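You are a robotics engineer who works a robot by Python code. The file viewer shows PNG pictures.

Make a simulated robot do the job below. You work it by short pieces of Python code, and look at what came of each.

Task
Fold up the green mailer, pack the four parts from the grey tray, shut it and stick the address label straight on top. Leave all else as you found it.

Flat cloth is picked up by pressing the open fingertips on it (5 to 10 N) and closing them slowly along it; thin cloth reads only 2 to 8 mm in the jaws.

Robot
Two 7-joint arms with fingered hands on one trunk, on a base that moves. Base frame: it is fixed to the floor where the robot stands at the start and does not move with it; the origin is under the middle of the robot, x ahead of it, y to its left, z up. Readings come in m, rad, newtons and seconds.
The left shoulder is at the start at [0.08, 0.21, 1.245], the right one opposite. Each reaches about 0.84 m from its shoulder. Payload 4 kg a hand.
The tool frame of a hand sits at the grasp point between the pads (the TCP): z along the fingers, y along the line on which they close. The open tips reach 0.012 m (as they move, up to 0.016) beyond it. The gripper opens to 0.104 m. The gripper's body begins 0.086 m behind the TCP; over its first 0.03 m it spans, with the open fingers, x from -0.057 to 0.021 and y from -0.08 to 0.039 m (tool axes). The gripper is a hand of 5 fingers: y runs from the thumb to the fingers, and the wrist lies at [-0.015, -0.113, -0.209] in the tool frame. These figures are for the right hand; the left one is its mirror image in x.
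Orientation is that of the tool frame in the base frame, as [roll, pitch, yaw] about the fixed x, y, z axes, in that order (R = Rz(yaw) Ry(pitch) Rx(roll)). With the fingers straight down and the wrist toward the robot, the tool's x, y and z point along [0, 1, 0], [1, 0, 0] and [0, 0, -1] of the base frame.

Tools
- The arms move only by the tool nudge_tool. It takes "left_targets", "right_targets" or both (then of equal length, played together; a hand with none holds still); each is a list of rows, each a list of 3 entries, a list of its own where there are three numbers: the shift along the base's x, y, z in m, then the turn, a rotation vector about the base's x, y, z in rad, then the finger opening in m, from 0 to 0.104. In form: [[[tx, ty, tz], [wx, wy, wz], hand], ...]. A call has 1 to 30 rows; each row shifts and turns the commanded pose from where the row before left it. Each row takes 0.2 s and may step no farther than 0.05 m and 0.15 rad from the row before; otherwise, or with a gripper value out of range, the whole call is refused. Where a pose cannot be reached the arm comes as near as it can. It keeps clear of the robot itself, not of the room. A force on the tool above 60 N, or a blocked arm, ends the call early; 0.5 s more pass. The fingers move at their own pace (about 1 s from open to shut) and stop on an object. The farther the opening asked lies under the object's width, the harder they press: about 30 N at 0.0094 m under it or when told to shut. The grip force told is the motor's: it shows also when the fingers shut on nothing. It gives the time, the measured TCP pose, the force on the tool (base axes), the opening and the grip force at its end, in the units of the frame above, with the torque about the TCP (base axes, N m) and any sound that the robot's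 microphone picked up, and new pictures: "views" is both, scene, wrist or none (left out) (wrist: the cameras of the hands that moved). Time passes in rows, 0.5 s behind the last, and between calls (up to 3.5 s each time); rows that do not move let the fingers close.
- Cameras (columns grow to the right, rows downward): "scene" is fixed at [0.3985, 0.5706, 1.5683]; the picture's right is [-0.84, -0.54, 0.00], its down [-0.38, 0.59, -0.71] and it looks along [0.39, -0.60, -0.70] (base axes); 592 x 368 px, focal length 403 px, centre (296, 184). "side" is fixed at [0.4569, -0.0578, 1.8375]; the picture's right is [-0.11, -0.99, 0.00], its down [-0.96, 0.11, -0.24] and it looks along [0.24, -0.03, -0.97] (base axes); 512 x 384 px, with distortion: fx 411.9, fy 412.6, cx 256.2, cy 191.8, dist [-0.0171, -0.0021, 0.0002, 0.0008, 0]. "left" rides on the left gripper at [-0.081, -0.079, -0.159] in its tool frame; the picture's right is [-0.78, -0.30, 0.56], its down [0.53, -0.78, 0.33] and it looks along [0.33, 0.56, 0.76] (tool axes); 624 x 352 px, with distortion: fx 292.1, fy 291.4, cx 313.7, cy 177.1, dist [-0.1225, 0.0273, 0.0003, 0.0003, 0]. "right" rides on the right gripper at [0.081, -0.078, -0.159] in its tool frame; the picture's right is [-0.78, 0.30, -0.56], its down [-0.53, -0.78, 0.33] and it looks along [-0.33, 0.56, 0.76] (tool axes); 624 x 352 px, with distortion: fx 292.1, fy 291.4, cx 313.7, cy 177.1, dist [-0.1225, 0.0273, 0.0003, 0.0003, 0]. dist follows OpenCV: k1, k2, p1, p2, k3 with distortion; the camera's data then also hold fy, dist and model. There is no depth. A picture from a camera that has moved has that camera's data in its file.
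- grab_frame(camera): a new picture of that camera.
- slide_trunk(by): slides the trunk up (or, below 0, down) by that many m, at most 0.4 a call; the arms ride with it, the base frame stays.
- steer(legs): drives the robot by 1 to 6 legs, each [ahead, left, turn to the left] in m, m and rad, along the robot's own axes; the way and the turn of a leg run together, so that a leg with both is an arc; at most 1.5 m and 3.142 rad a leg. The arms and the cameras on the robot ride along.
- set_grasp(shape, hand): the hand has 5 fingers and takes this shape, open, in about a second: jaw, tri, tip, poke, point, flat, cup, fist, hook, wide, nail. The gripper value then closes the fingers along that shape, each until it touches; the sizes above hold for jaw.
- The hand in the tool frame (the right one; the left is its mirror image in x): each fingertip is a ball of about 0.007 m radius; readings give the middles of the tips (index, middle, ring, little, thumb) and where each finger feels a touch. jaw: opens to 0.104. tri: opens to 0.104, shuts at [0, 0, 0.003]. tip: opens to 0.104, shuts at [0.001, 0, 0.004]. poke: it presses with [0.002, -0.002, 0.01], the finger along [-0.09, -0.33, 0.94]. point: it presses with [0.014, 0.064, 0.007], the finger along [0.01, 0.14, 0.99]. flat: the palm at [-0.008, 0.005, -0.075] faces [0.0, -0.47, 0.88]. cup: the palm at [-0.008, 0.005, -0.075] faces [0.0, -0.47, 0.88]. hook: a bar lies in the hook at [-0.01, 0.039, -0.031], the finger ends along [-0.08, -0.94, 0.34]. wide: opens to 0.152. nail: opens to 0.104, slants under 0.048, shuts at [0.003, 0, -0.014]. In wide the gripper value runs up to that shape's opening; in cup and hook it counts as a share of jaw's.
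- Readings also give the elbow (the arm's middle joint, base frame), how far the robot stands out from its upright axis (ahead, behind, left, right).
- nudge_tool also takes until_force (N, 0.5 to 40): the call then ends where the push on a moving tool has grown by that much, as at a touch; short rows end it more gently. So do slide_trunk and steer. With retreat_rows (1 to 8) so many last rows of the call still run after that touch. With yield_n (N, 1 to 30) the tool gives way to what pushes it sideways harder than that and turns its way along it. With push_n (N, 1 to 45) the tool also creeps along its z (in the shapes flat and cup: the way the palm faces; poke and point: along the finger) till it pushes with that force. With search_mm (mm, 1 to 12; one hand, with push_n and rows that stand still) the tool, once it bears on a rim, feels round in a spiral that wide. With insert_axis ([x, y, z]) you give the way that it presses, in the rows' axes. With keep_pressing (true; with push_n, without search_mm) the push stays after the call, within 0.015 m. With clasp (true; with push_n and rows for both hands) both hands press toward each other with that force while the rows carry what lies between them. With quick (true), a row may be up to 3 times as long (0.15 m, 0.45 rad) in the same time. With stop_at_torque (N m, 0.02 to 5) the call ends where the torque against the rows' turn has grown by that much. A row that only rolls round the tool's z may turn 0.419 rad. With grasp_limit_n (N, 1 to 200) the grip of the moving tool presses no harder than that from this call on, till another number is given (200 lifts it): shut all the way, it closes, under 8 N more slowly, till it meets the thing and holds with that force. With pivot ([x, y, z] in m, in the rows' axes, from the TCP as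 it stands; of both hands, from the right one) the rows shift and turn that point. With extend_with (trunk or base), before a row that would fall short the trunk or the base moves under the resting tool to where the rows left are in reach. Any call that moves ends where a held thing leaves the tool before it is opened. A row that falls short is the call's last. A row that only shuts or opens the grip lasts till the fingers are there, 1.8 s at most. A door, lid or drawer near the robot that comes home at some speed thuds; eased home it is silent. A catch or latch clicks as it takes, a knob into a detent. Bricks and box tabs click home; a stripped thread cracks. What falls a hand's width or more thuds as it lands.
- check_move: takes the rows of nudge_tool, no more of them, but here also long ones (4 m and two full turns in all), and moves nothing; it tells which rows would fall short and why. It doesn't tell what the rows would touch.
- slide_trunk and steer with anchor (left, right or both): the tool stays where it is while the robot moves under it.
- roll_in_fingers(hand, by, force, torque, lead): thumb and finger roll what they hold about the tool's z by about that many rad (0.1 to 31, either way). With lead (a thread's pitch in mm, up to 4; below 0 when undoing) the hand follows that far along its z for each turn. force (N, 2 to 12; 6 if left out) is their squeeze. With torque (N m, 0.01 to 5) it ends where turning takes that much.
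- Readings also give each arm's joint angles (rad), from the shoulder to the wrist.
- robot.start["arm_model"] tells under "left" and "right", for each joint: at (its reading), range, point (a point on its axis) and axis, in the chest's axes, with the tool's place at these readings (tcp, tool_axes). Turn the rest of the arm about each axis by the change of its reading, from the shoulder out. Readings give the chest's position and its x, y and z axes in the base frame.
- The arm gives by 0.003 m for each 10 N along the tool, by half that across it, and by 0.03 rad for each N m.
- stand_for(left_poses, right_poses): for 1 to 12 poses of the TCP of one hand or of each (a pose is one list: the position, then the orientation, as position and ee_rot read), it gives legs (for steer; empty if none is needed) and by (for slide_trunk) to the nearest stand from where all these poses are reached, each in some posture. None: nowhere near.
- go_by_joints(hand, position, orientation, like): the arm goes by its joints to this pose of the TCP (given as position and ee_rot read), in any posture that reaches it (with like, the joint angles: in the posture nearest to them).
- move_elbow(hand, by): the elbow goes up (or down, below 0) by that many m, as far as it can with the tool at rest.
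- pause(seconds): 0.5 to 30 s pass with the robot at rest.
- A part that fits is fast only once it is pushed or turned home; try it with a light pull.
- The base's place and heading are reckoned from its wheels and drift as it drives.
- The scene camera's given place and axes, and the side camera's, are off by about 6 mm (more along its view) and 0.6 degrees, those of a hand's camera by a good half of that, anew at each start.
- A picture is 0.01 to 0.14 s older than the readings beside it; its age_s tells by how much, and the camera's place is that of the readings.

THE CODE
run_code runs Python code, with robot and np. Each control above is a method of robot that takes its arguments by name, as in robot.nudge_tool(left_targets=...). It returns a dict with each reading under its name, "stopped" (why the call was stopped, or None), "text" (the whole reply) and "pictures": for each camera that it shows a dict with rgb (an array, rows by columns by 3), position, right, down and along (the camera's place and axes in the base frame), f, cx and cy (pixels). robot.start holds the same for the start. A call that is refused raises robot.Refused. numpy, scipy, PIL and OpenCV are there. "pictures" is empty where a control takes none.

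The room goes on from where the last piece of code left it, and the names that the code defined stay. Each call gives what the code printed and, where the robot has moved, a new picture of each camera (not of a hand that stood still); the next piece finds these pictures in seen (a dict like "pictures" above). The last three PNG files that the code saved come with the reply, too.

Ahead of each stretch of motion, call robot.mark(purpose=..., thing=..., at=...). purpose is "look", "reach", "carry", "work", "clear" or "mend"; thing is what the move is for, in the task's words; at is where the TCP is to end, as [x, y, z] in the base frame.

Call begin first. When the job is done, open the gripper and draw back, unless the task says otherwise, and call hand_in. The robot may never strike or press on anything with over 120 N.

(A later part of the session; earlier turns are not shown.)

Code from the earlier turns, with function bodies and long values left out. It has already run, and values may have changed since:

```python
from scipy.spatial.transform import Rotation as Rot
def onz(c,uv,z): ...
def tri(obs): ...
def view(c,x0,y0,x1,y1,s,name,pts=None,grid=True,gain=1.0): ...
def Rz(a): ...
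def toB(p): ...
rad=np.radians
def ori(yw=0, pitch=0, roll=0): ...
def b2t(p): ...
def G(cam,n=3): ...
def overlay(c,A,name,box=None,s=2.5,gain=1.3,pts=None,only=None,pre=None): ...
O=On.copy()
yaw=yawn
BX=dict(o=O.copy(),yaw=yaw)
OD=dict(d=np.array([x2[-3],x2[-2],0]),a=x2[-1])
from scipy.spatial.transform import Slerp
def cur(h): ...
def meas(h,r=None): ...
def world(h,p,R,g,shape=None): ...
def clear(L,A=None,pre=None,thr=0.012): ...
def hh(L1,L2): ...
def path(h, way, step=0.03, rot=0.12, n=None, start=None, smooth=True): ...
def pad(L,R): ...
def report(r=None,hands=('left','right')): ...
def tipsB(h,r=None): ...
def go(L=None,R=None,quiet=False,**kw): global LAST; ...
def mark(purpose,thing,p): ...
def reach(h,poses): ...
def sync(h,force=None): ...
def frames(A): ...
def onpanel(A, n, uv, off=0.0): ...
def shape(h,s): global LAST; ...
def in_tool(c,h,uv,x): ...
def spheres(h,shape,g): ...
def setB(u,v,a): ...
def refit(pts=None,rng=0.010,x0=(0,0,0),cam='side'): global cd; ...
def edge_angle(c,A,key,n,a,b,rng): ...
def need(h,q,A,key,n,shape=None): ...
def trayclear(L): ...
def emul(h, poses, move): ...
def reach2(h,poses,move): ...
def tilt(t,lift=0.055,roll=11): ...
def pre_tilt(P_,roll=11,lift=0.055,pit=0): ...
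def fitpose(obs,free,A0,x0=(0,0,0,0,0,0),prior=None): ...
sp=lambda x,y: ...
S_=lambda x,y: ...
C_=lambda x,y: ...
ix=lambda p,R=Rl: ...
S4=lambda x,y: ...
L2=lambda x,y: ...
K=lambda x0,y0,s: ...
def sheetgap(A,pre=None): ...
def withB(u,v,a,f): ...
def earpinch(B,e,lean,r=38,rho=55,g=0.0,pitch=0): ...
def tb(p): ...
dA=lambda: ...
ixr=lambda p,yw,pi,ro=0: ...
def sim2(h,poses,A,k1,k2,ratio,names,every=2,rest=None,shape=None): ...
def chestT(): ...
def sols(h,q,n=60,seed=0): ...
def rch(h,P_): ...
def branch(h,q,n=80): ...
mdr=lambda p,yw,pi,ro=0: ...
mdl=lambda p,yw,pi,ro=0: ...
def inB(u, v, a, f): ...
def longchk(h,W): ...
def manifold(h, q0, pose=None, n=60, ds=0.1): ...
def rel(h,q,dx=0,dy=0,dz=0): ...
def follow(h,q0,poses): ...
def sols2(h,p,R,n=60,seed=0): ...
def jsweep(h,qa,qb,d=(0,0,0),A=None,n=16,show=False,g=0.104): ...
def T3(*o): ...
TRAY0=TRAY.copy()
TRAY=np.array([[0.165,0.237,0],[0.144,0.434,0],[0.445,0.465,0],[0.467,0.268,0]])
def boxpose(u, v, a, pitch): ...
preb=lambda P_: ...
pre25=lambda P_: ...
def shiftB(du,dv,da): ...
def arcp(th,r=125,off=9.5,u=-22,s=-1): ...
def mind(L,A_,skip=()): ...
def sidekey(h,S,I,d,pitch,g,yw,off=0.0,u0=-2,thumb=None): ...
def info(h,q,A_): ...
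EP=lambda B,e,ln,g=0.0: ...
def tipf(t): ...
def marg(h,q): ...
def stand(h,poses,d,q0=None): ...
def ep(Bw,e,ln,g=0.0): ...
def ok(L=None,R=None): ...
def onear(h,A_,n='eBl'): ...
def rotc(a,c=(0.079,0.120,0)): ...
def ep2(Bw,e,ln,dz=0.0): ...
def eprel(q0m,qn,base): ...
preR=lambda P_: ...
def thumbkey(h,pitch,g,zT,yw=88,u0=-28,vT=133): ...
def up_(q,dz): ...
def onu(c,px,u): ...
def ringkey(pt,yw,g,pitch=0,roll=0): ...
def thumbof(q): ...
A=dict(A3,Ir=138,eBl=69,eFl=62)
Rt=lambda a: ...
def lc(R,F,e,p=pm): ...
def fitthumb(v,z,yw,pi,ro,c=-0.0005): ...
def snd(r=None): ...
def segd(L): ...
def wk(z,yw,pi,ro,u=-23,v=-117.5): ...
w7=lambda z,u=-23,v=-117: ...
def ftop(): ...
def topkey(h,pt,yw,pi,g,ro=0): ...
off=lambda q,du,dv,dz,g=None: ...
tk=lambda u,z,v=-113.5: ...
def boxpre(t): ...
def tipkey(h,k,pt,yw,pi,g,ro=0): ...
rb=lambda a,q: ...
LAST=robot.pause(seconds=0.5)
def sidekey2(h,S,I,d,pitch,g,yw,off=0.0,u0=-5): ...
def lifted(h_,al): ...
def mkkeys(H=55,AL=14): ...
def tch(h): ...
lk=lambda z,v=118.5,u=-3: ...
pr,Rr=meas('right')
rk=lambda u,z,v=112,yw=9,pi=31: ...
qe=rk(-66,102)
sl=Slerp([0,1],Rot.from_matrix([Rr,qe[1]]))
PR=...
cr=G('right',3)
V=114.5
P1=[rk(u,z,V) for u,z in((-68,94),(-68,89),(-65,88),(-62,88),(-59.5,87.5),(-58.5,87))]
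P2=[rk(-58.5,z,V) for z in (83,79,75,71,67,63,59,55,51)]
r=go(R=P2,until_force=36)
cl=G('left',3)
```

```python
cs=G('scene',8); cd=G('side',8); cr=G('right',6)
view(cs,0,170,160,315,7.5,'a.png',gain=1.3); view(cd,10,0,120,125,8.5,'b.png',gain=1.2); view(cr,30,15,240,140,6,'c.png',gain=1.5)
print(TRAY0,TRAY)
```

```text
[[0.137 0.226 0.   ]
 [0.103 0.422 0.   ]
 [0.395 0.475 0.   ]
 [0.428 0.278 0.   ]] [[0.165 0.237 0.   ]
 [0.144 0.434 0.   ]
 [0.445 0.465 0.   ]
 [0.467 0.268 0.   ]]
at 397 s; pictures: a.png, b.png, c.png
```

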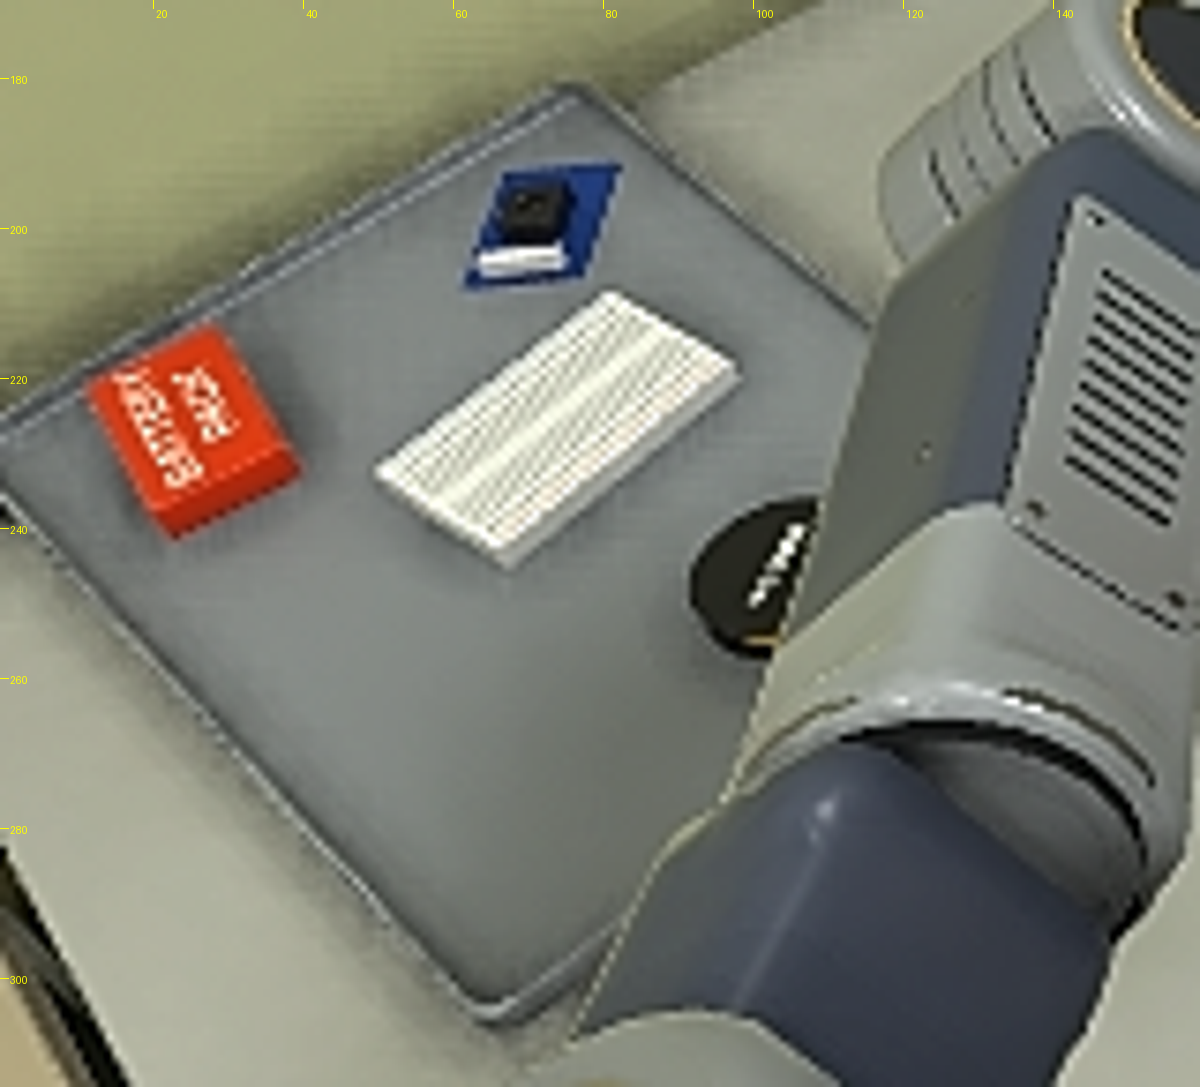

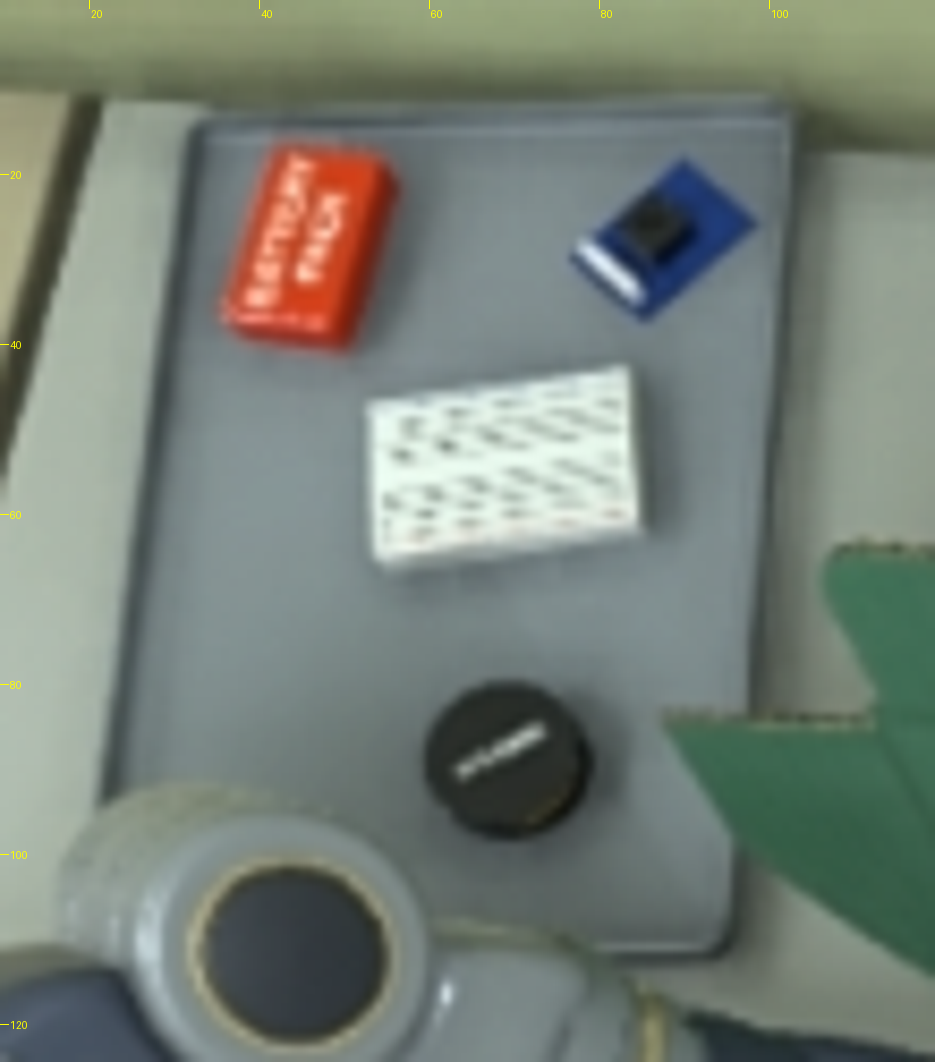

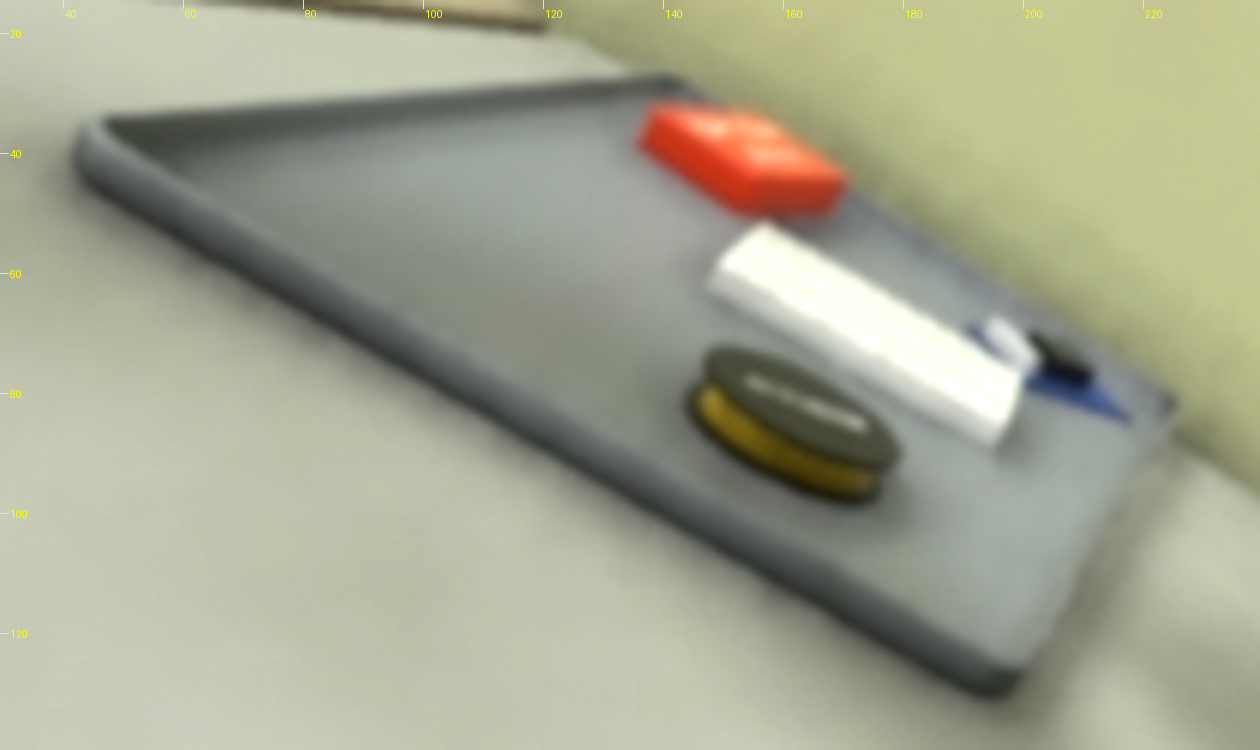

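```python
k1=K(0,170,7.5); k2=K(10,0,8.5); k3=K(30,15,6)
def TT(*o):
    p,e=tri(list(o)); return np.round(toB(p)*1000,1),e
pts={'bat FL':[(cs,k1(86,380)),(cd,k2(275,141))],'bat FR':[(cs,k1(214,323)),(cd,k2(382,150)),(cr,k3(846,177))],'bat NL':[(cs,k1(163,514)),(cd,k2(220,314)),(cr,k3(653,103))],'bat NR':[(cs,k1(287,446)),(cd,k2(335,326)),(cr,k3(752,172))],
'bb FL':[(cs,k1(374,469)),(cd,k2(365,402)),(cr,k3(766,222))],'bb FR':[(cs,k1(611,290)),(cd,k2(628,365)),(cr,k3(1022,378))],'bb NR':[(cs,k1(738,366)),(cd,k2(640,521)),(cr,k3(1000,426))],'bb NL':[(cs,k1(502,552)),(cd,k2(374,556)),(cr,k3(718,264))],
'pcb a':[(cs,k1(503,172)),(cd,k2(685,156))],'pcb b':[(cs,k1(623,163)),(cd,k2(758,224)),(cr,k3(1133,423))],'pcb c':[(cs,k1(583,279)),(cd,k2(645,321))],'pcb d':[(cs,k1(463,290)),(cd,k2(568,256)),(cr,k3(965,327))],
'chip':[(cs,k1(533,203)),(cd,k2(652,222)),(cr,k3(1064,352))],'conn':[(cs,k1(521,255)),(cd,k2(607,269)),(cr,k3(1015,338))],
'spool':[(cs,k1(777,564)),(cd,k2(502,751)),(cr,k3(805,402))],
'tray NL':[(cs,k1(487,1012)),(cr,k3(95,122))],'tray NR':[(cd,k2(722,945)),(cr,k3(1012,676))],'tray FR':[(cs,k1(568,85)),(cd,k2(785,98)),(cr,k3(1172,398))],'tray FL':[(cd,k2(195,112)),(cr,k3(672,72))]}
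PT={}
for n,o in pts.items(): PT[n]=TT(*o)[0]; print(n,*TT(*o))
for n,c,uv in(('sp l',cd,k2(424,757)),('sp r',cd,k2(580,745)),('sp t',cd,k2(505,679))): print(n,np.round(toB(onz(c,uv,O[2]+0.018))*1000))
print(OD, LAST['chest position'])
```

```text
bat FL [431.1 428.2  20.2] [0.1, 0.1]
bat FR [430.2 394.4  18.7] [0.9, 0.5, 1.3]
bat NL [365.4 431.7  19.9] [1.2, 0.7, 1.4]
bat NR [365.9 396.8  18.6] [0.8, 0.9, 2.1]
bb FL [342.6 381.4  15.2] [0.4, 0.2, 0.4]
bb FR [364.  301.9  13. ] [0.3, 0.2, 0.5]
bb NR [309.5 288.5  12.1] [0.8, 0.6, 1.5]
bb NL [289.7 367.9  13.1] [0.8, 0.4, 1.0]
pcb a [447.2 302.9   4.5] [0.0, 0.0]
pcb b [423.1 274.4   5.5] [0.4, 0.3, 0.7]
pcb c [386.5 304.5   2.7] [0.3, 0.2]
pcb d [406.3 333.6   4.9] [0.5, 0.3, 0.6]
chip [414.8 303.9  14.7] [0.5, 0.2, 0.8]
conn [397.2 315.7  13.6] [0.5, 0.3, 0.9]
spool [227.  313.9  15.8] [0.3, 0.5, 1.3]
tray NL [149.7 429.3  13.4] [0.2, 0.4]
tray NR [172.8 236.8   8.3] [0.2, 0.4]
tray FR [466.6 272.5   9.8] [0.7, 0.5, 1.0]
tray FL [446.3 465.8  11.1] [0.9, 1.2]
sp l [222. 335.  18.]
sp r [230. 288.  18.]
sp t [250. 315.  18.]
{'d': array([0.0056, 0.0093, 0.    ]), 'a': np.float64(0.0009087797485139374)} [0.2896, 0.2778, 1.2914]
at 397 s; pictures: none, as the robot has not moved
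```

```python
def tk_(p,yw,pi=0,g=0.05,ro=0): return (tb(p),Rz(yaw-BX['yaw'])@ori(yw,pi,ro),g)
def bk(p,yw,pi=0,g=0.05,ro=0): return (np.array(p)/1000,ori(yw,pi,ro),g)
c1=np.array([307,351.]); c0=np.array([264,348.]); Rt=Rz(rad(3.8))[:2,:2]
tr=lambda p:c0+Rt@(np.array(p[:2])-c1)
print({n:np.round(tr(p)) for n,p in(('bat',(398,413)),('bb',(326.5,335)),('pcb',(415.8,303.9)),('sp',(227,313)),('rim',(156,375)))})
picks=[tk_((*tr((398,413)),13),1,5),tk_((*tr((412,307)),13),-34,3),tk_((*tr((227,313)),13),-40,0),tk_((*tr((326.5,335)),13),18,0)]
places=[bk((-52,-40,12),-88),bk((-52,45,12),-88),bk((15,-45,12),-88),bk((12,45,12),-88),bk((-52,-40,110),-88),bk((-20,150,120),-70)]
for d in((0.10,0,-0.05),(0.12,0,-0.05),(0.12,0,0),(0.14,0,0),(0.14,0,-0.05),(0.16,0,0)):
    print(d,[(float(a),b) for a,b in stand('left',picks,d)[0]],[(float(a),b) for a,b in stand('left',places,d)[0]])
```

```text
{'bat': array([351., 416.]), 'bb': array([285., 333.]), 'pcb': array([376., 308.]), 'sp': array([187., 305.]), 'rim': array([112., 362.])}
(0.1, 0, -0.05) [(0.3, 4), (-0.009, 0), (0.92, 1), (0.81, 4)] [(0.95, 4), (0.85, 4), (1.01, 3), (0.96, 3), (0.82, 4), (0.67, 4)]
(0.12, 0, -0.05) [(0.46, 4), (-0.03, 4), (0.86, 1), (0.91, 4)] [(0.89, 4), (0.78, 4), (1.01, 6), (0.93, 3), (0.75, 4), (0.6, 4)]
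(0.12, 0, 0) [(0.3, 4), (-0.008, 0), (0.91, 6), (0.8, 4)] [(0.97, 6), (0.88, 3), (1.03, 6), (0.96, 3), (0.81, 4), (0.65, 4)]
(0.14, 0, 0) [(0.46, 4), (0.01, 4), (0.85, 1), (0.91, 4)] [(0.93, 4), (0.82, 6), (1.04, 6), (0.95, 6), (0.74, 4), (0.58, 4)]
(0.14, 0, -0.05) [(0.6, 4), (0.23, 4), (0.8, 6), (0.98, 6)] [(0.82, 4), (0.71, 4), (1.02, 6), (0.94, 6), (0.69, 4), (0.52, 4)]
(0.16, 0, 0) [(0.59, 4), (0.24, 4), (0.8, 1), (1.0, 4)] [(0.88, 4), (0.76, 6), (1.02, 3), (0.9, 3), (0.68, 4), (0.51, 4)]
at 397 s; pictures: none, as the robot has not moved
```

```python
pl,Rl=meas('left'); pr,Rr=meas('right')
qrest=tk_((-110,-250,170),45,15,0.03)
PR=[(pr+[-0.003,0,0.006],Rr,0.028),(pr+[-0.010,-0.004,0.030],Rr,0.028)]
PR+=path('right',[(pr+[-0.03,-0.05,0.06],Rr,0.028),qrest],n=13,start=PR[-1])
qrim=tk_((156,375,45),6.5,0,0.034)
PL=[(pl,Rl,0.018),(pl+[0,-0.001,0.003],Rl,0.028)]
PL+=path('left',[(pl+[0,-0.001,0.04],Rl,0.03),(pl+[0,0.006,0.072],Rl,0.03),tk_((45,230,112),-55,0,0.032),tk_((120,350,90),-5,0,0.034),qrim],step=0.035,rot=0.13,start=PL[-1])
L_,R_=pad(PL,PR); print(len(PL))
for a,b in zip(L_,R_): print(np.round(toB(b2t(a[0]))*1000).ravel(),clear(world('left',*a),A,thr=0.008),clear(world('right',*b),A,thr=0.008),hh(world('left',*a),world('right',*b)))
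print(reach('left',PL),reach('right',PR))
```

```text
18
[ 40. 126.  30.] {'eFl': 'index -6', 'eBl': 'little 4', 'Sl': 'thumb 7', 'Il': 'little 3'} {'F': 'thumb 5'} palm-middle 26
[ 40. 125.  33.] {'eFl': 'index -2'} {} palm-middle 35
[ 40. 127.  67.] {'eFl': 'index -1'} {} index-middle 48
[ 41. 135.  93.] {} {} index-index 64
[ 42. 150. 104.] {} {} index-index 89
[ 42. 169. 106.] {} {} index-index 125
[ 43. 187. 108.] {} {} index-index 167
[ 44. 205. 109.] {} {} index-index 211
[ 46. 223. 111.] {} {} index-index 257
[ 53. 241. 109.] {} {} index-index 305
[ 63. 259. 107.] {} {} cam-index 340
[ 74. 276. 103.] {} {} cam-index 369
[ 85. 294. 100.] {} {} cam-index 400
[ 96. 312.  97.] {} {} cam-index 432
[107. 329.  94.] {} {} cam-index 466
[120. 346.  86.] {} {} cam-index 474
[137. 361.  69.] {} {} cam-index 484
[156. 375.  45.] {} {} cam-index 498
['every row is in reach'] ['every row is in reach']
at 397 s; pictures: scene, side
```

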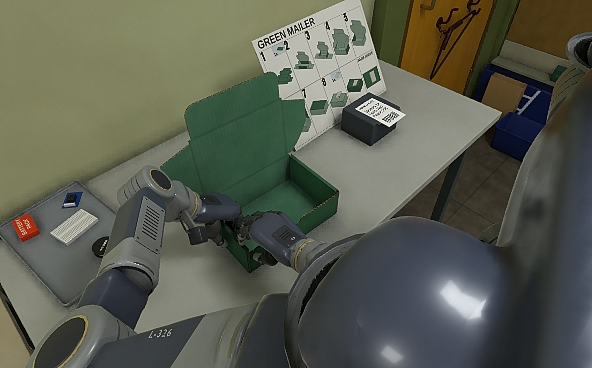

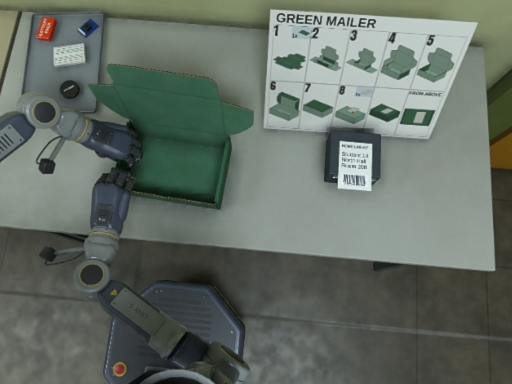

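```python
A.update(eFl=90,eBl=90)
mark('reach','grey tray: draw it back to where it stood',qrim[0])
r=go(L=PL,R=PR); print(snd()); sync('left'); sync('right')
cl=G('left',4); cs=G('scene',4); cd=G('side',4)
rim=np.array([PT[k] for k in('tray NR','tray NL','tray FL','tray FR')])
Wt=lambda p:O+np.array(p)/1000@Rz(yaw).T
seg=np.vstack([np.linspace(rim[i],rim[(i+1)%4],8) for i in range(4)])
view(cl,0,0,624,352,2,'a.png',gain=1.2,pts=Wt(np.vstack([seg,[PT[k] for k in PT if not k.startswith('tray')]])))
overlay(cs,A,'b.png',(150,50,380,300),4,1.5); overlay(cd,A,'c.png',(70,55,270,220),5.5,1.5)
```

```text
t 401.7 stopped None {}
  left p [ 83.9 380.8  45.2] err [ 3.5 -0.3 -0.8] 0.1deg F [-0.9  0.   0.4] gap 0.0331 grip 0.0 elbow z 0.31
  right p [-108.6 -273.   167.2] err [-2.2 -1.1 -3.8] 1.1deg F [ 0.4  0.3 -0.1] gap 0.0309 grip 0.1 elbow z 0.19
[]
at 402 s; pictures: scene, right, left, side, a.png, b.png, c.png
```

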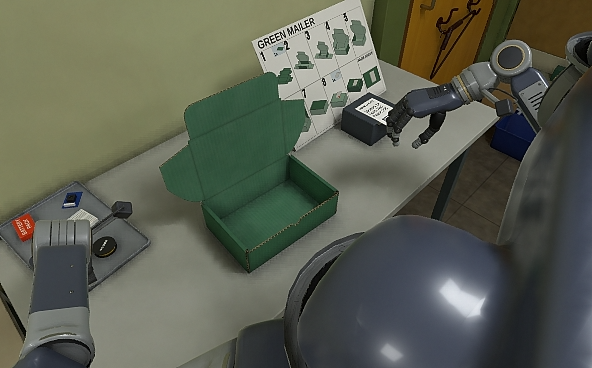

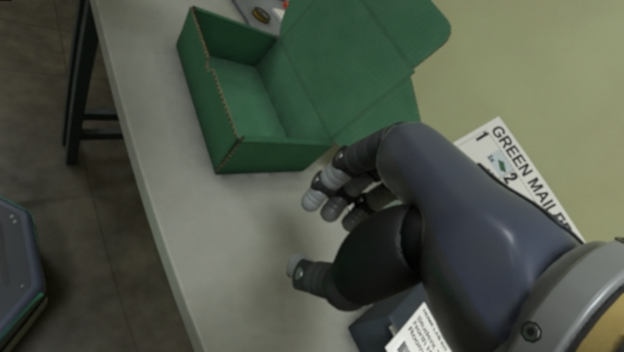

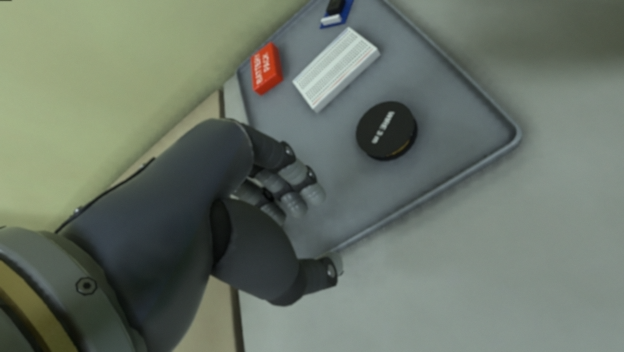

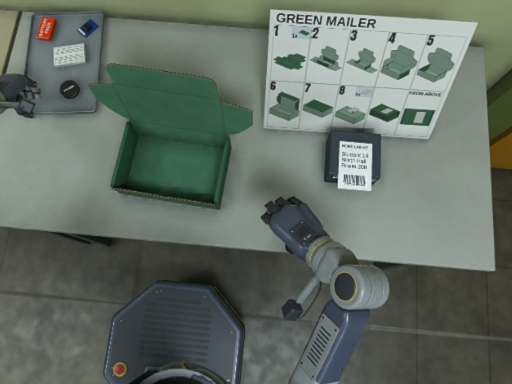

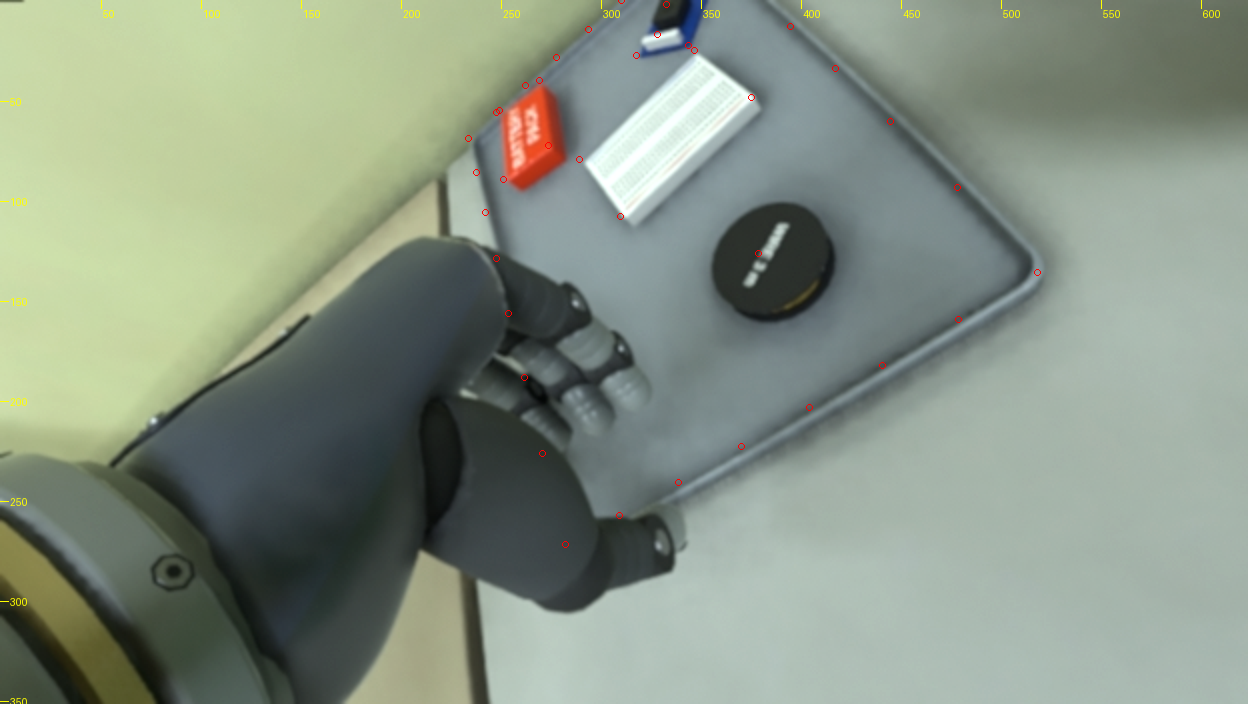

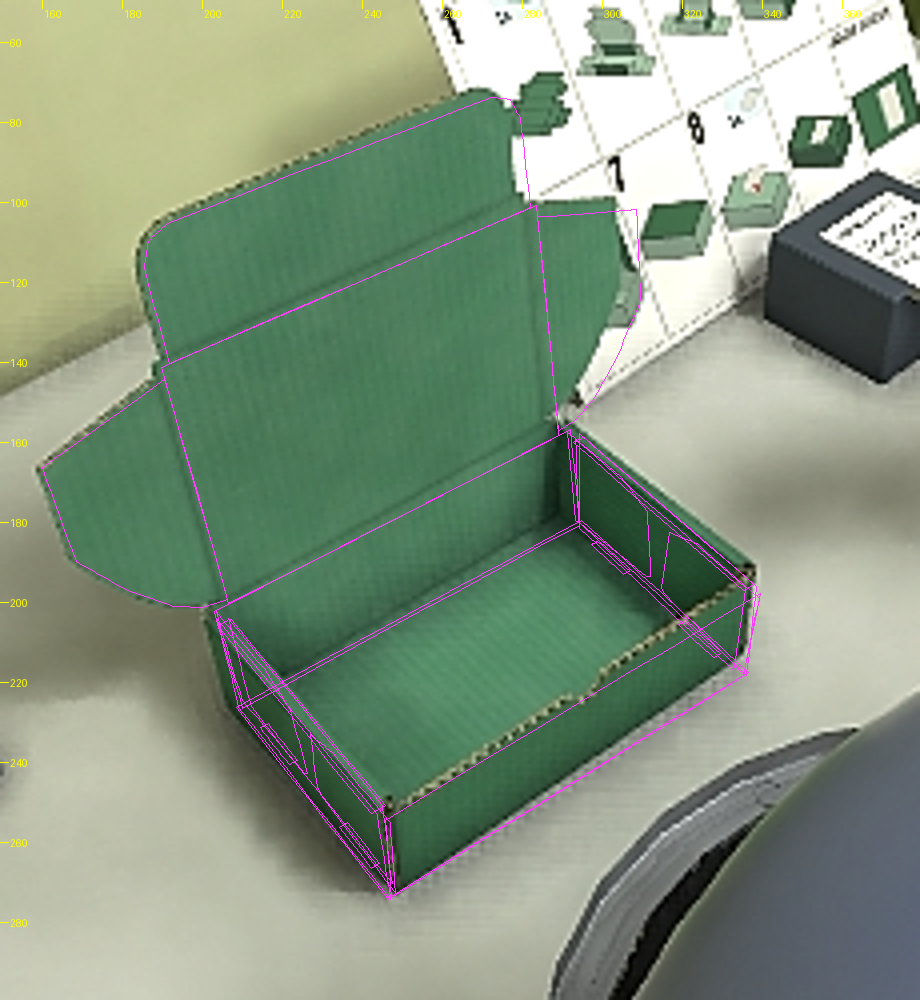

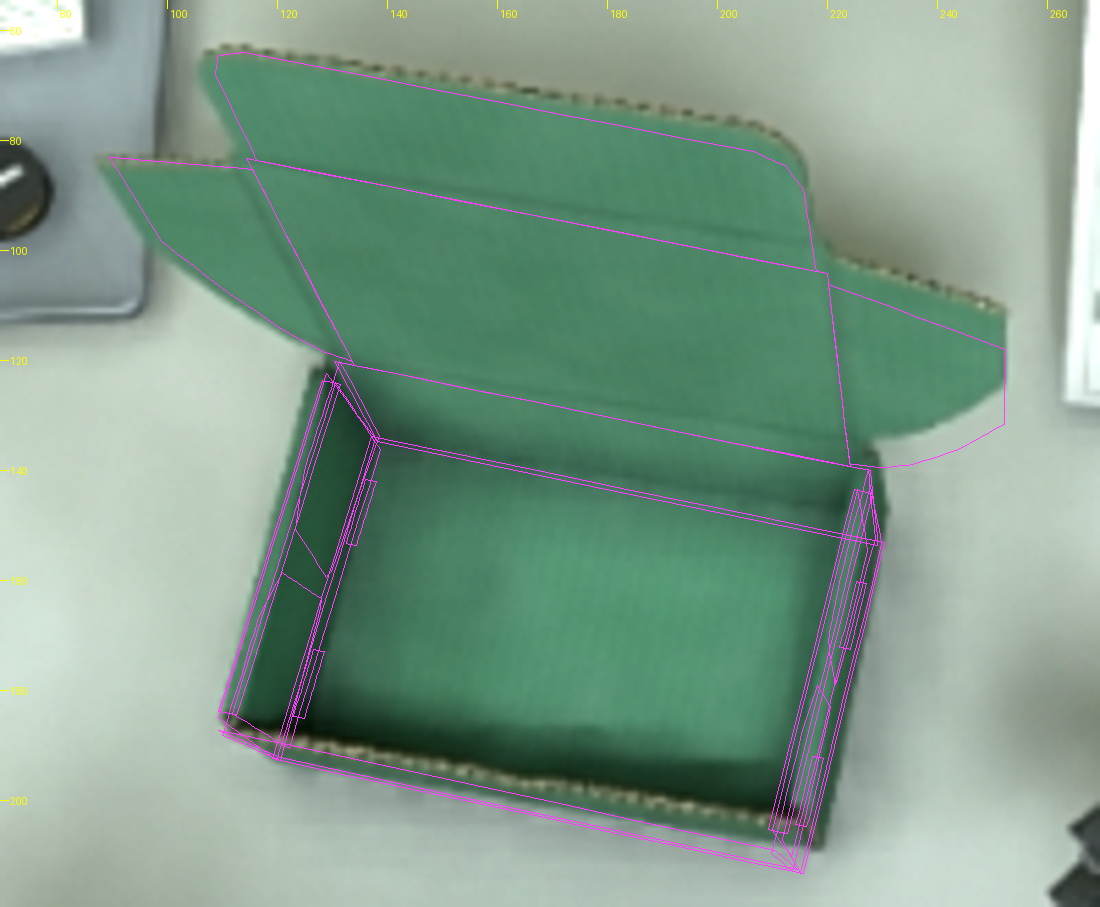

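```python
PL=[tk_((157,375,z),6.5,0,0.034) for z in (32,20,14,12.5)]
PL+=[tk_((u,v,12.5),a,0,0.034) for u,v,a in((150,374,6.5),(141,373,6.5),(131,370.5,7.3),(119,367,8.4),(107,363,9.5),(99,360.5,10.2),(96,359.5,10.3))]
ok(L=PL)
mark('mend','grey tray: draw it back to where it stood',PL[-1][0])
r=go(L=PL,grasp_limit_n=200); print(snd())
cs=G('scene',4); cd=G('side',4); cl=G('left',3)
r0=np.array([[*tr(PT[k]),PT[k][2]] for k in('tray NR','tray NL','tray FL','tray FR')]); seg=np.vstack([np.linspace(r0[i],r0[(i+1)%4],8) for i in range(4)])
view(cs,0,170,200,340,5.5,'a.png',gain=1.3,pts=Wt(seg)); view(cd,0,0,120,140,7,'b.png',gain=1.2,pts=Wt(seg))
c_=robot.start['pictures']['side'] if 'side' in robot.start['pictures'] else None
print(list(robot.start['pictures']))
if c_: view(c_,0,0,120,140,7,'c.png',gain=1.2)
```

```text
t 404.4 stopped None {}
  left p [ 19.6 360.2  13.8] err [-3.2  1.8  0.3] 0.3deg F [ 0.3 -0.1  0.5] gap 0.0354 grip 0.0 elbow z 0.28
  right p [-108.4 -273.1  167.2] err [ 0.1 -0.1  0. ] 0.0deg F [0.  0.9 0. ] gap 0.0309 grip 0.2 elbow z 0.19
[]
['scene', 'right', 'left', 'side']
at 404 s; pictures: scene, left, side, a.png, b.png, c.png
```

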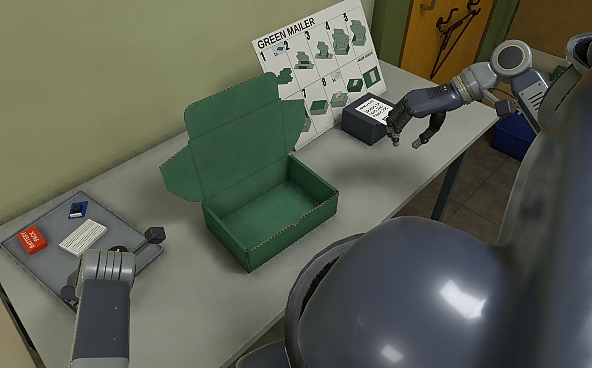

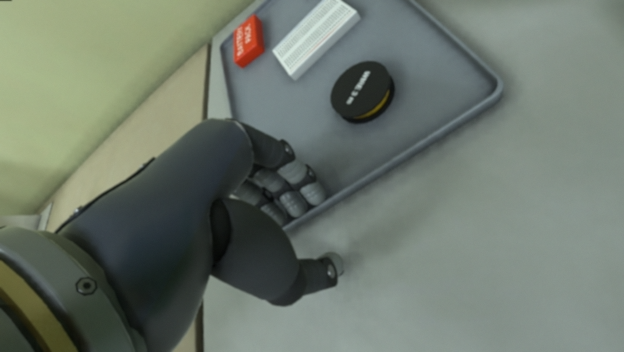

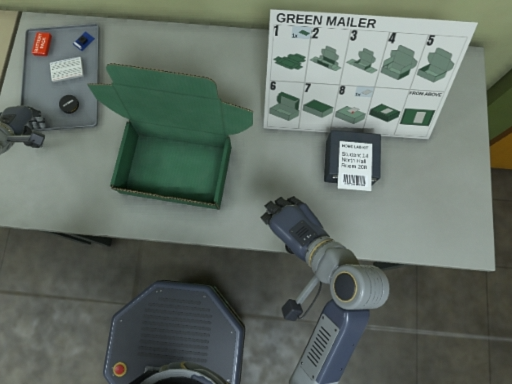

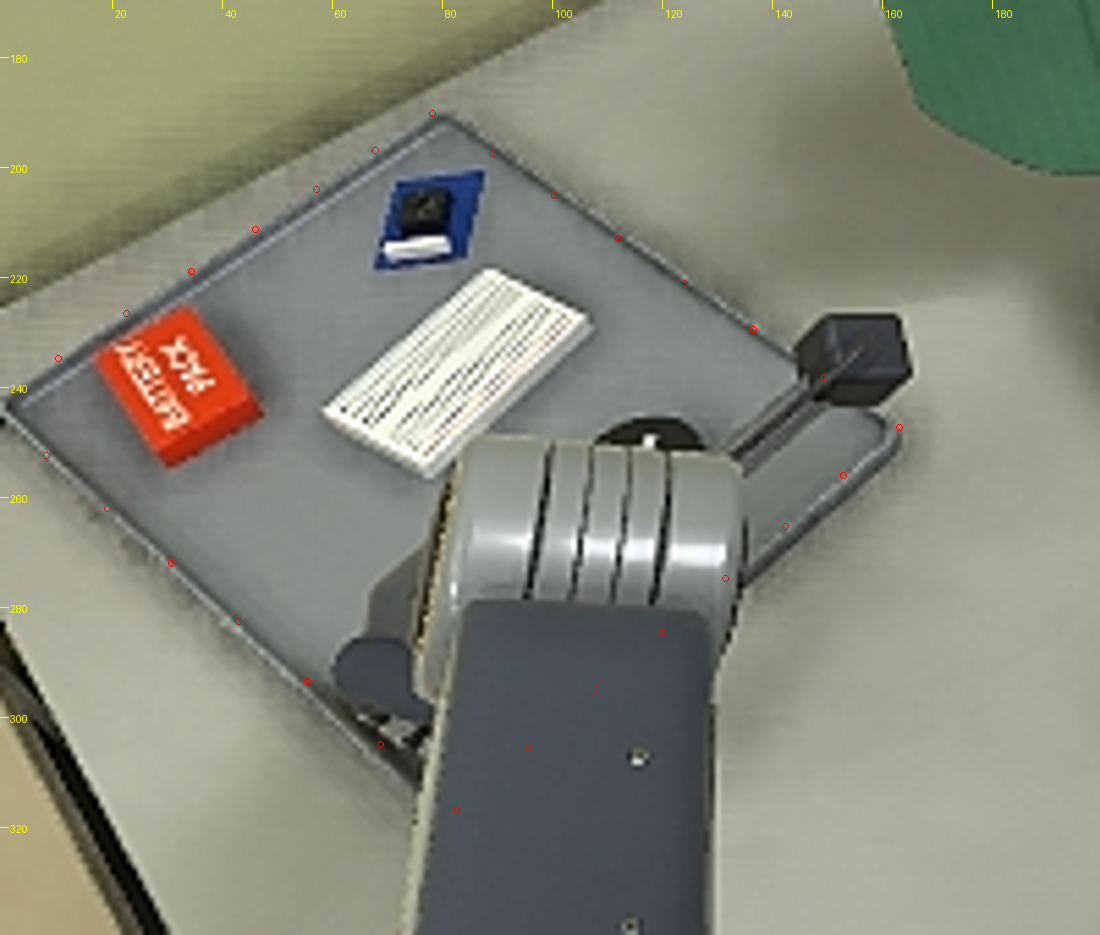

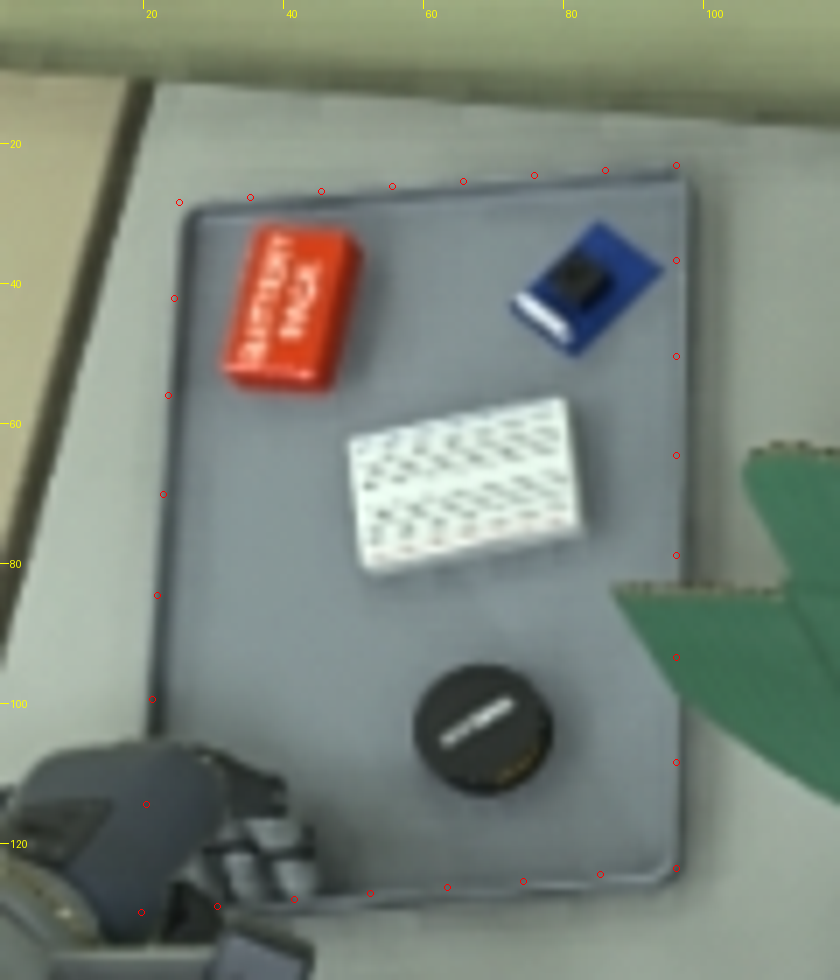

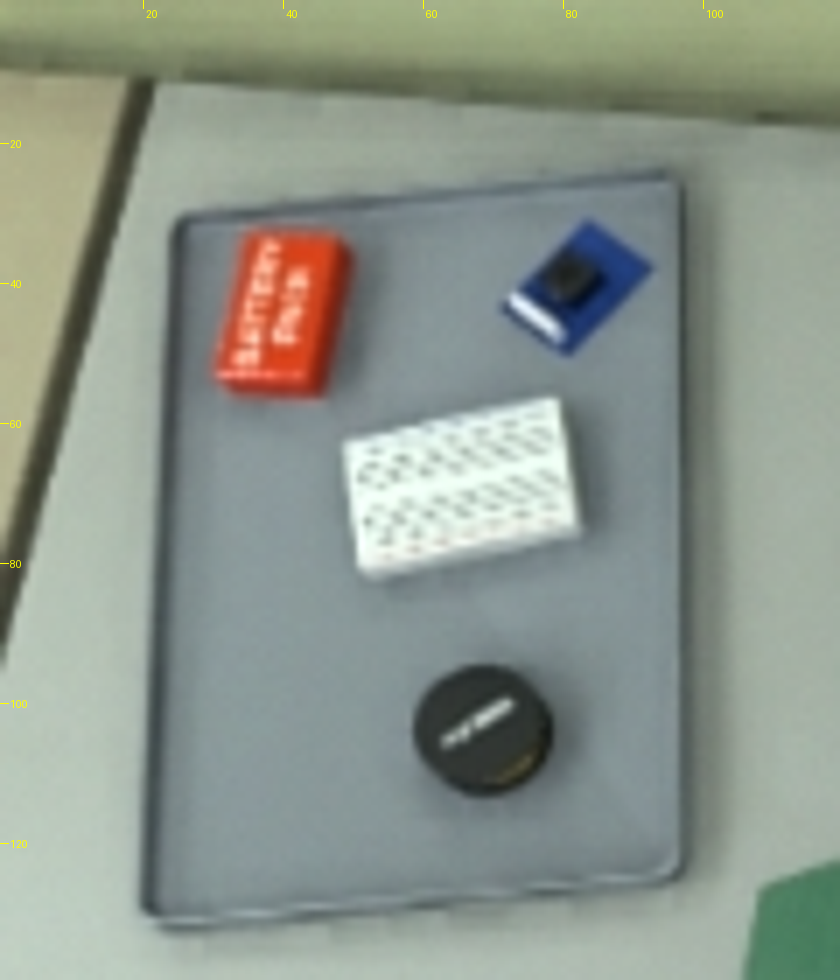

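```python
k1=K(0,170,5.5); k2=K(0,0,7)
pts={'bat FL':[(cs,k1(92,353)),(cd,k2(258,221))],'bat FR':[(cs,k1(188,305)),(cd,k2(348,229))],'bat NL':[(cs,k1(160,446)),(cd,k2(222,368))],'bat NR':[(cs,k1(253,394)),(cd,k2(320,374))],
'bb FL':[(cs,k1(322,409)),(cd,k2(347,438))],'bb FR':[(cs,k1(490,267)),(cd,k2(565,397))],'bb NR':[(cs,k1(589,317)),(cd,k2(580,521))],'bb NL':[(cs,k1(423,465)),(cd,k2(361,565))],
'pcb a':[(cs,k1(398,181)),(cd,k2(600,219))],'pcb b':[(cs,k1(486,170)),(cd,k2(665,269))],'pcb c':[(cs,k1(466,258)),(cd,k2(574,357))],'pcb d':[(cs,k1(374,270)),(cd,k2(508,308))],
'chip':[(cs,k1(424,205)),(cd,k2(577,277))],'conn':[(cs,k1(417,244)),(cd,k2(541,314))],'spool':[(cd,k2(478,722)),(cl,(360,89))]}
PT1={}
for n,o in pts.items(): PT1[n]=TT(*o)[0]; print(n,*TT(*o),np.round(tr(PT[n])))
cs=G('scene',4); cd=G('side',4)
k1=K(150,50,4); k2=K(70,55,5.5)
obs=[(cs,'base',(-79,124),k1(392,892)),(cs,'base',(-79,-124),k1(748,655)),(cs,'base',(79,124),k1(228,708)),(cs,'F',(-154,120),k1(390,811)),(cs,'F',(-154,-120),k1(756,576)),(cs,'L',(308,111),k1(153,365)),(cs,'L',(308,-111),k1(521,193)),(cs,'Dl',(279,178),k1(37,469)),(cs,'Dr',(279,-178),k1(616,198)),
 (cd,'base',(-79,-124),k2(825,850)),(cd,'F',(-154,120),k2(226,730)),(cd,'L',(308,111),k2(232,153)),(cd,'L',(308,-111),k2(830,240)),(cd,'Dl',(279,178),k2(97,157)),(cd,'Dr',(279,-178),k2(1006,308)),(cd,'B',(154,120),k2(322,368)),(cd,'B',(154,-120),k2(872,441))]
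A1,pre,x=fitpose(obs,['F','B','L','Dl','Dr'],A,x0=(5,0,0,0,0,3),prior=(20,20,1,.5,.5,10))
A.update(A1); shiftB(x[0],x[1],x[5])
```

```text
bat FL [384.5 433.5  18.9] [0.1, 0.1] [383. 433.]
bat FR [384.  397.7  18.3] [0.2, 0.2] [384. 399.]
bat NL [318.9 431.2  20.5] [0.4, 0.3] [317. 432.]
bat NR [322.7 396.4  16. ] [0.1, 0.1] [320. 398.]
bb FL [296.9 380.3  15.7] [0.0, 0.0] [298. 381.]
bb FR [322.6 302.   13. ] [0.0, 0.0] [324. 303.]
bb NR [270.9 285.6  12.3] [0.4, 0.3] [271. 286.]
bb NL [245.3 363.9  14.5] [0.2, 0.1] [246. 364.]
pcb a [405.1 307.8   5.5] [0.1, 0.1] [407. 309.]
pcb b [385.3 278.1   5. ] [0.1, 0.1] [385. 279.]
pcb c [344.4 306.2   4.3] [0.3, 0.3] [346. 307.]
pcb d [363.3 336.    5.3] [0.1, 0.1] [364. 337.]
chip [373.1 306.8  14.6] [0.0, 0.0] [375. 308.]
conn [356.8 318.1  12.8] [0.2, 0.2] [356. 319.]
spool [187.6 308.2   8.7] [0.7, 2.3] [187. 306.]
pose [ 6.6 -1.1  1.5  0.1 -0.1  2.7] {'F': np.float64(85.2), 'B': np.float64(86.0), 'L': np.float64(-3.0), 'Dl': np.float64(-5.4), 'Dr': np.float64(-1.3)} rms 0.57
box [35.6  4.8 -1. ] -4.4
at 404 s; pictures: none, as the robot has not moved
```

```python
sync('left'); pl,Rl=cur('left')
qb=tk_((198,412,72),1.3,3,0.078)
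PL=path('left',[(pl+[0.003,0,0.018],Rl,0.036),tk_((130,378,62),7,1,0.055),qb],step=0.028)
ok(L=PL); print(len(PL))
mark('reach','battery pack',tb((350,412,17)))
r=go(L=PL)
x0=np.array(LAST['robot x, y, heading'])
LAST=robot.steer(legs=[[0.15,0,0]]); print(LAST['stopped'],x0,LAST['robot x, y, heading'],LAST['clock'])
sync('left'); sync('right'); report()
cl=G('left',4); cd=G('side',4); cs=G('scene',4)
view(cl,200,50,560,330,3.3,'a.png',gain=1.2,pts=Wt([PT1[k] for k in PT1]))
view(cd,0,0,350,260,3.4,'b.png',pts=b2t(np.vstack([tipsB('left'),tipsB('right')])))
```

```text
6
t 406.1 stopped None {}
  left p [130.7 417.5  73.5] err [ 0.2 -1.   0.5] 0.3deg F [-0.8  0.2 -0.7] gap 0.0761 grip 0.1 elbow z 0.33
  right p [-127.4 -266.2  167.1] err [ 0.3  0.1 -0.1] 0.0deg F [-0.1 -1.4  0.6] gap 0.0309 grip 0.2 elbow z 0.20
None [ 0.2871  0.2803 -0.202 ] [0.4376, 0.2459, -0.209] 408.2
t 408.2 stopped None {}
  left p [288.8 427.6  74. ] err [0. 0. 0.] 0.0deg F [-0.3  0.3 -0.3] gap 0.0762 grip 0.0 elbow z 0.32
  right p [  27.7 -254.7  167.6] err [0. 0. 0.] 0.0deg F [-0.4  0.4  1.1] gap 0.0309 grip 0.1 elbow z 0.19
at 408 s; pictures: scene, right, left, side, a.png, b.png
```

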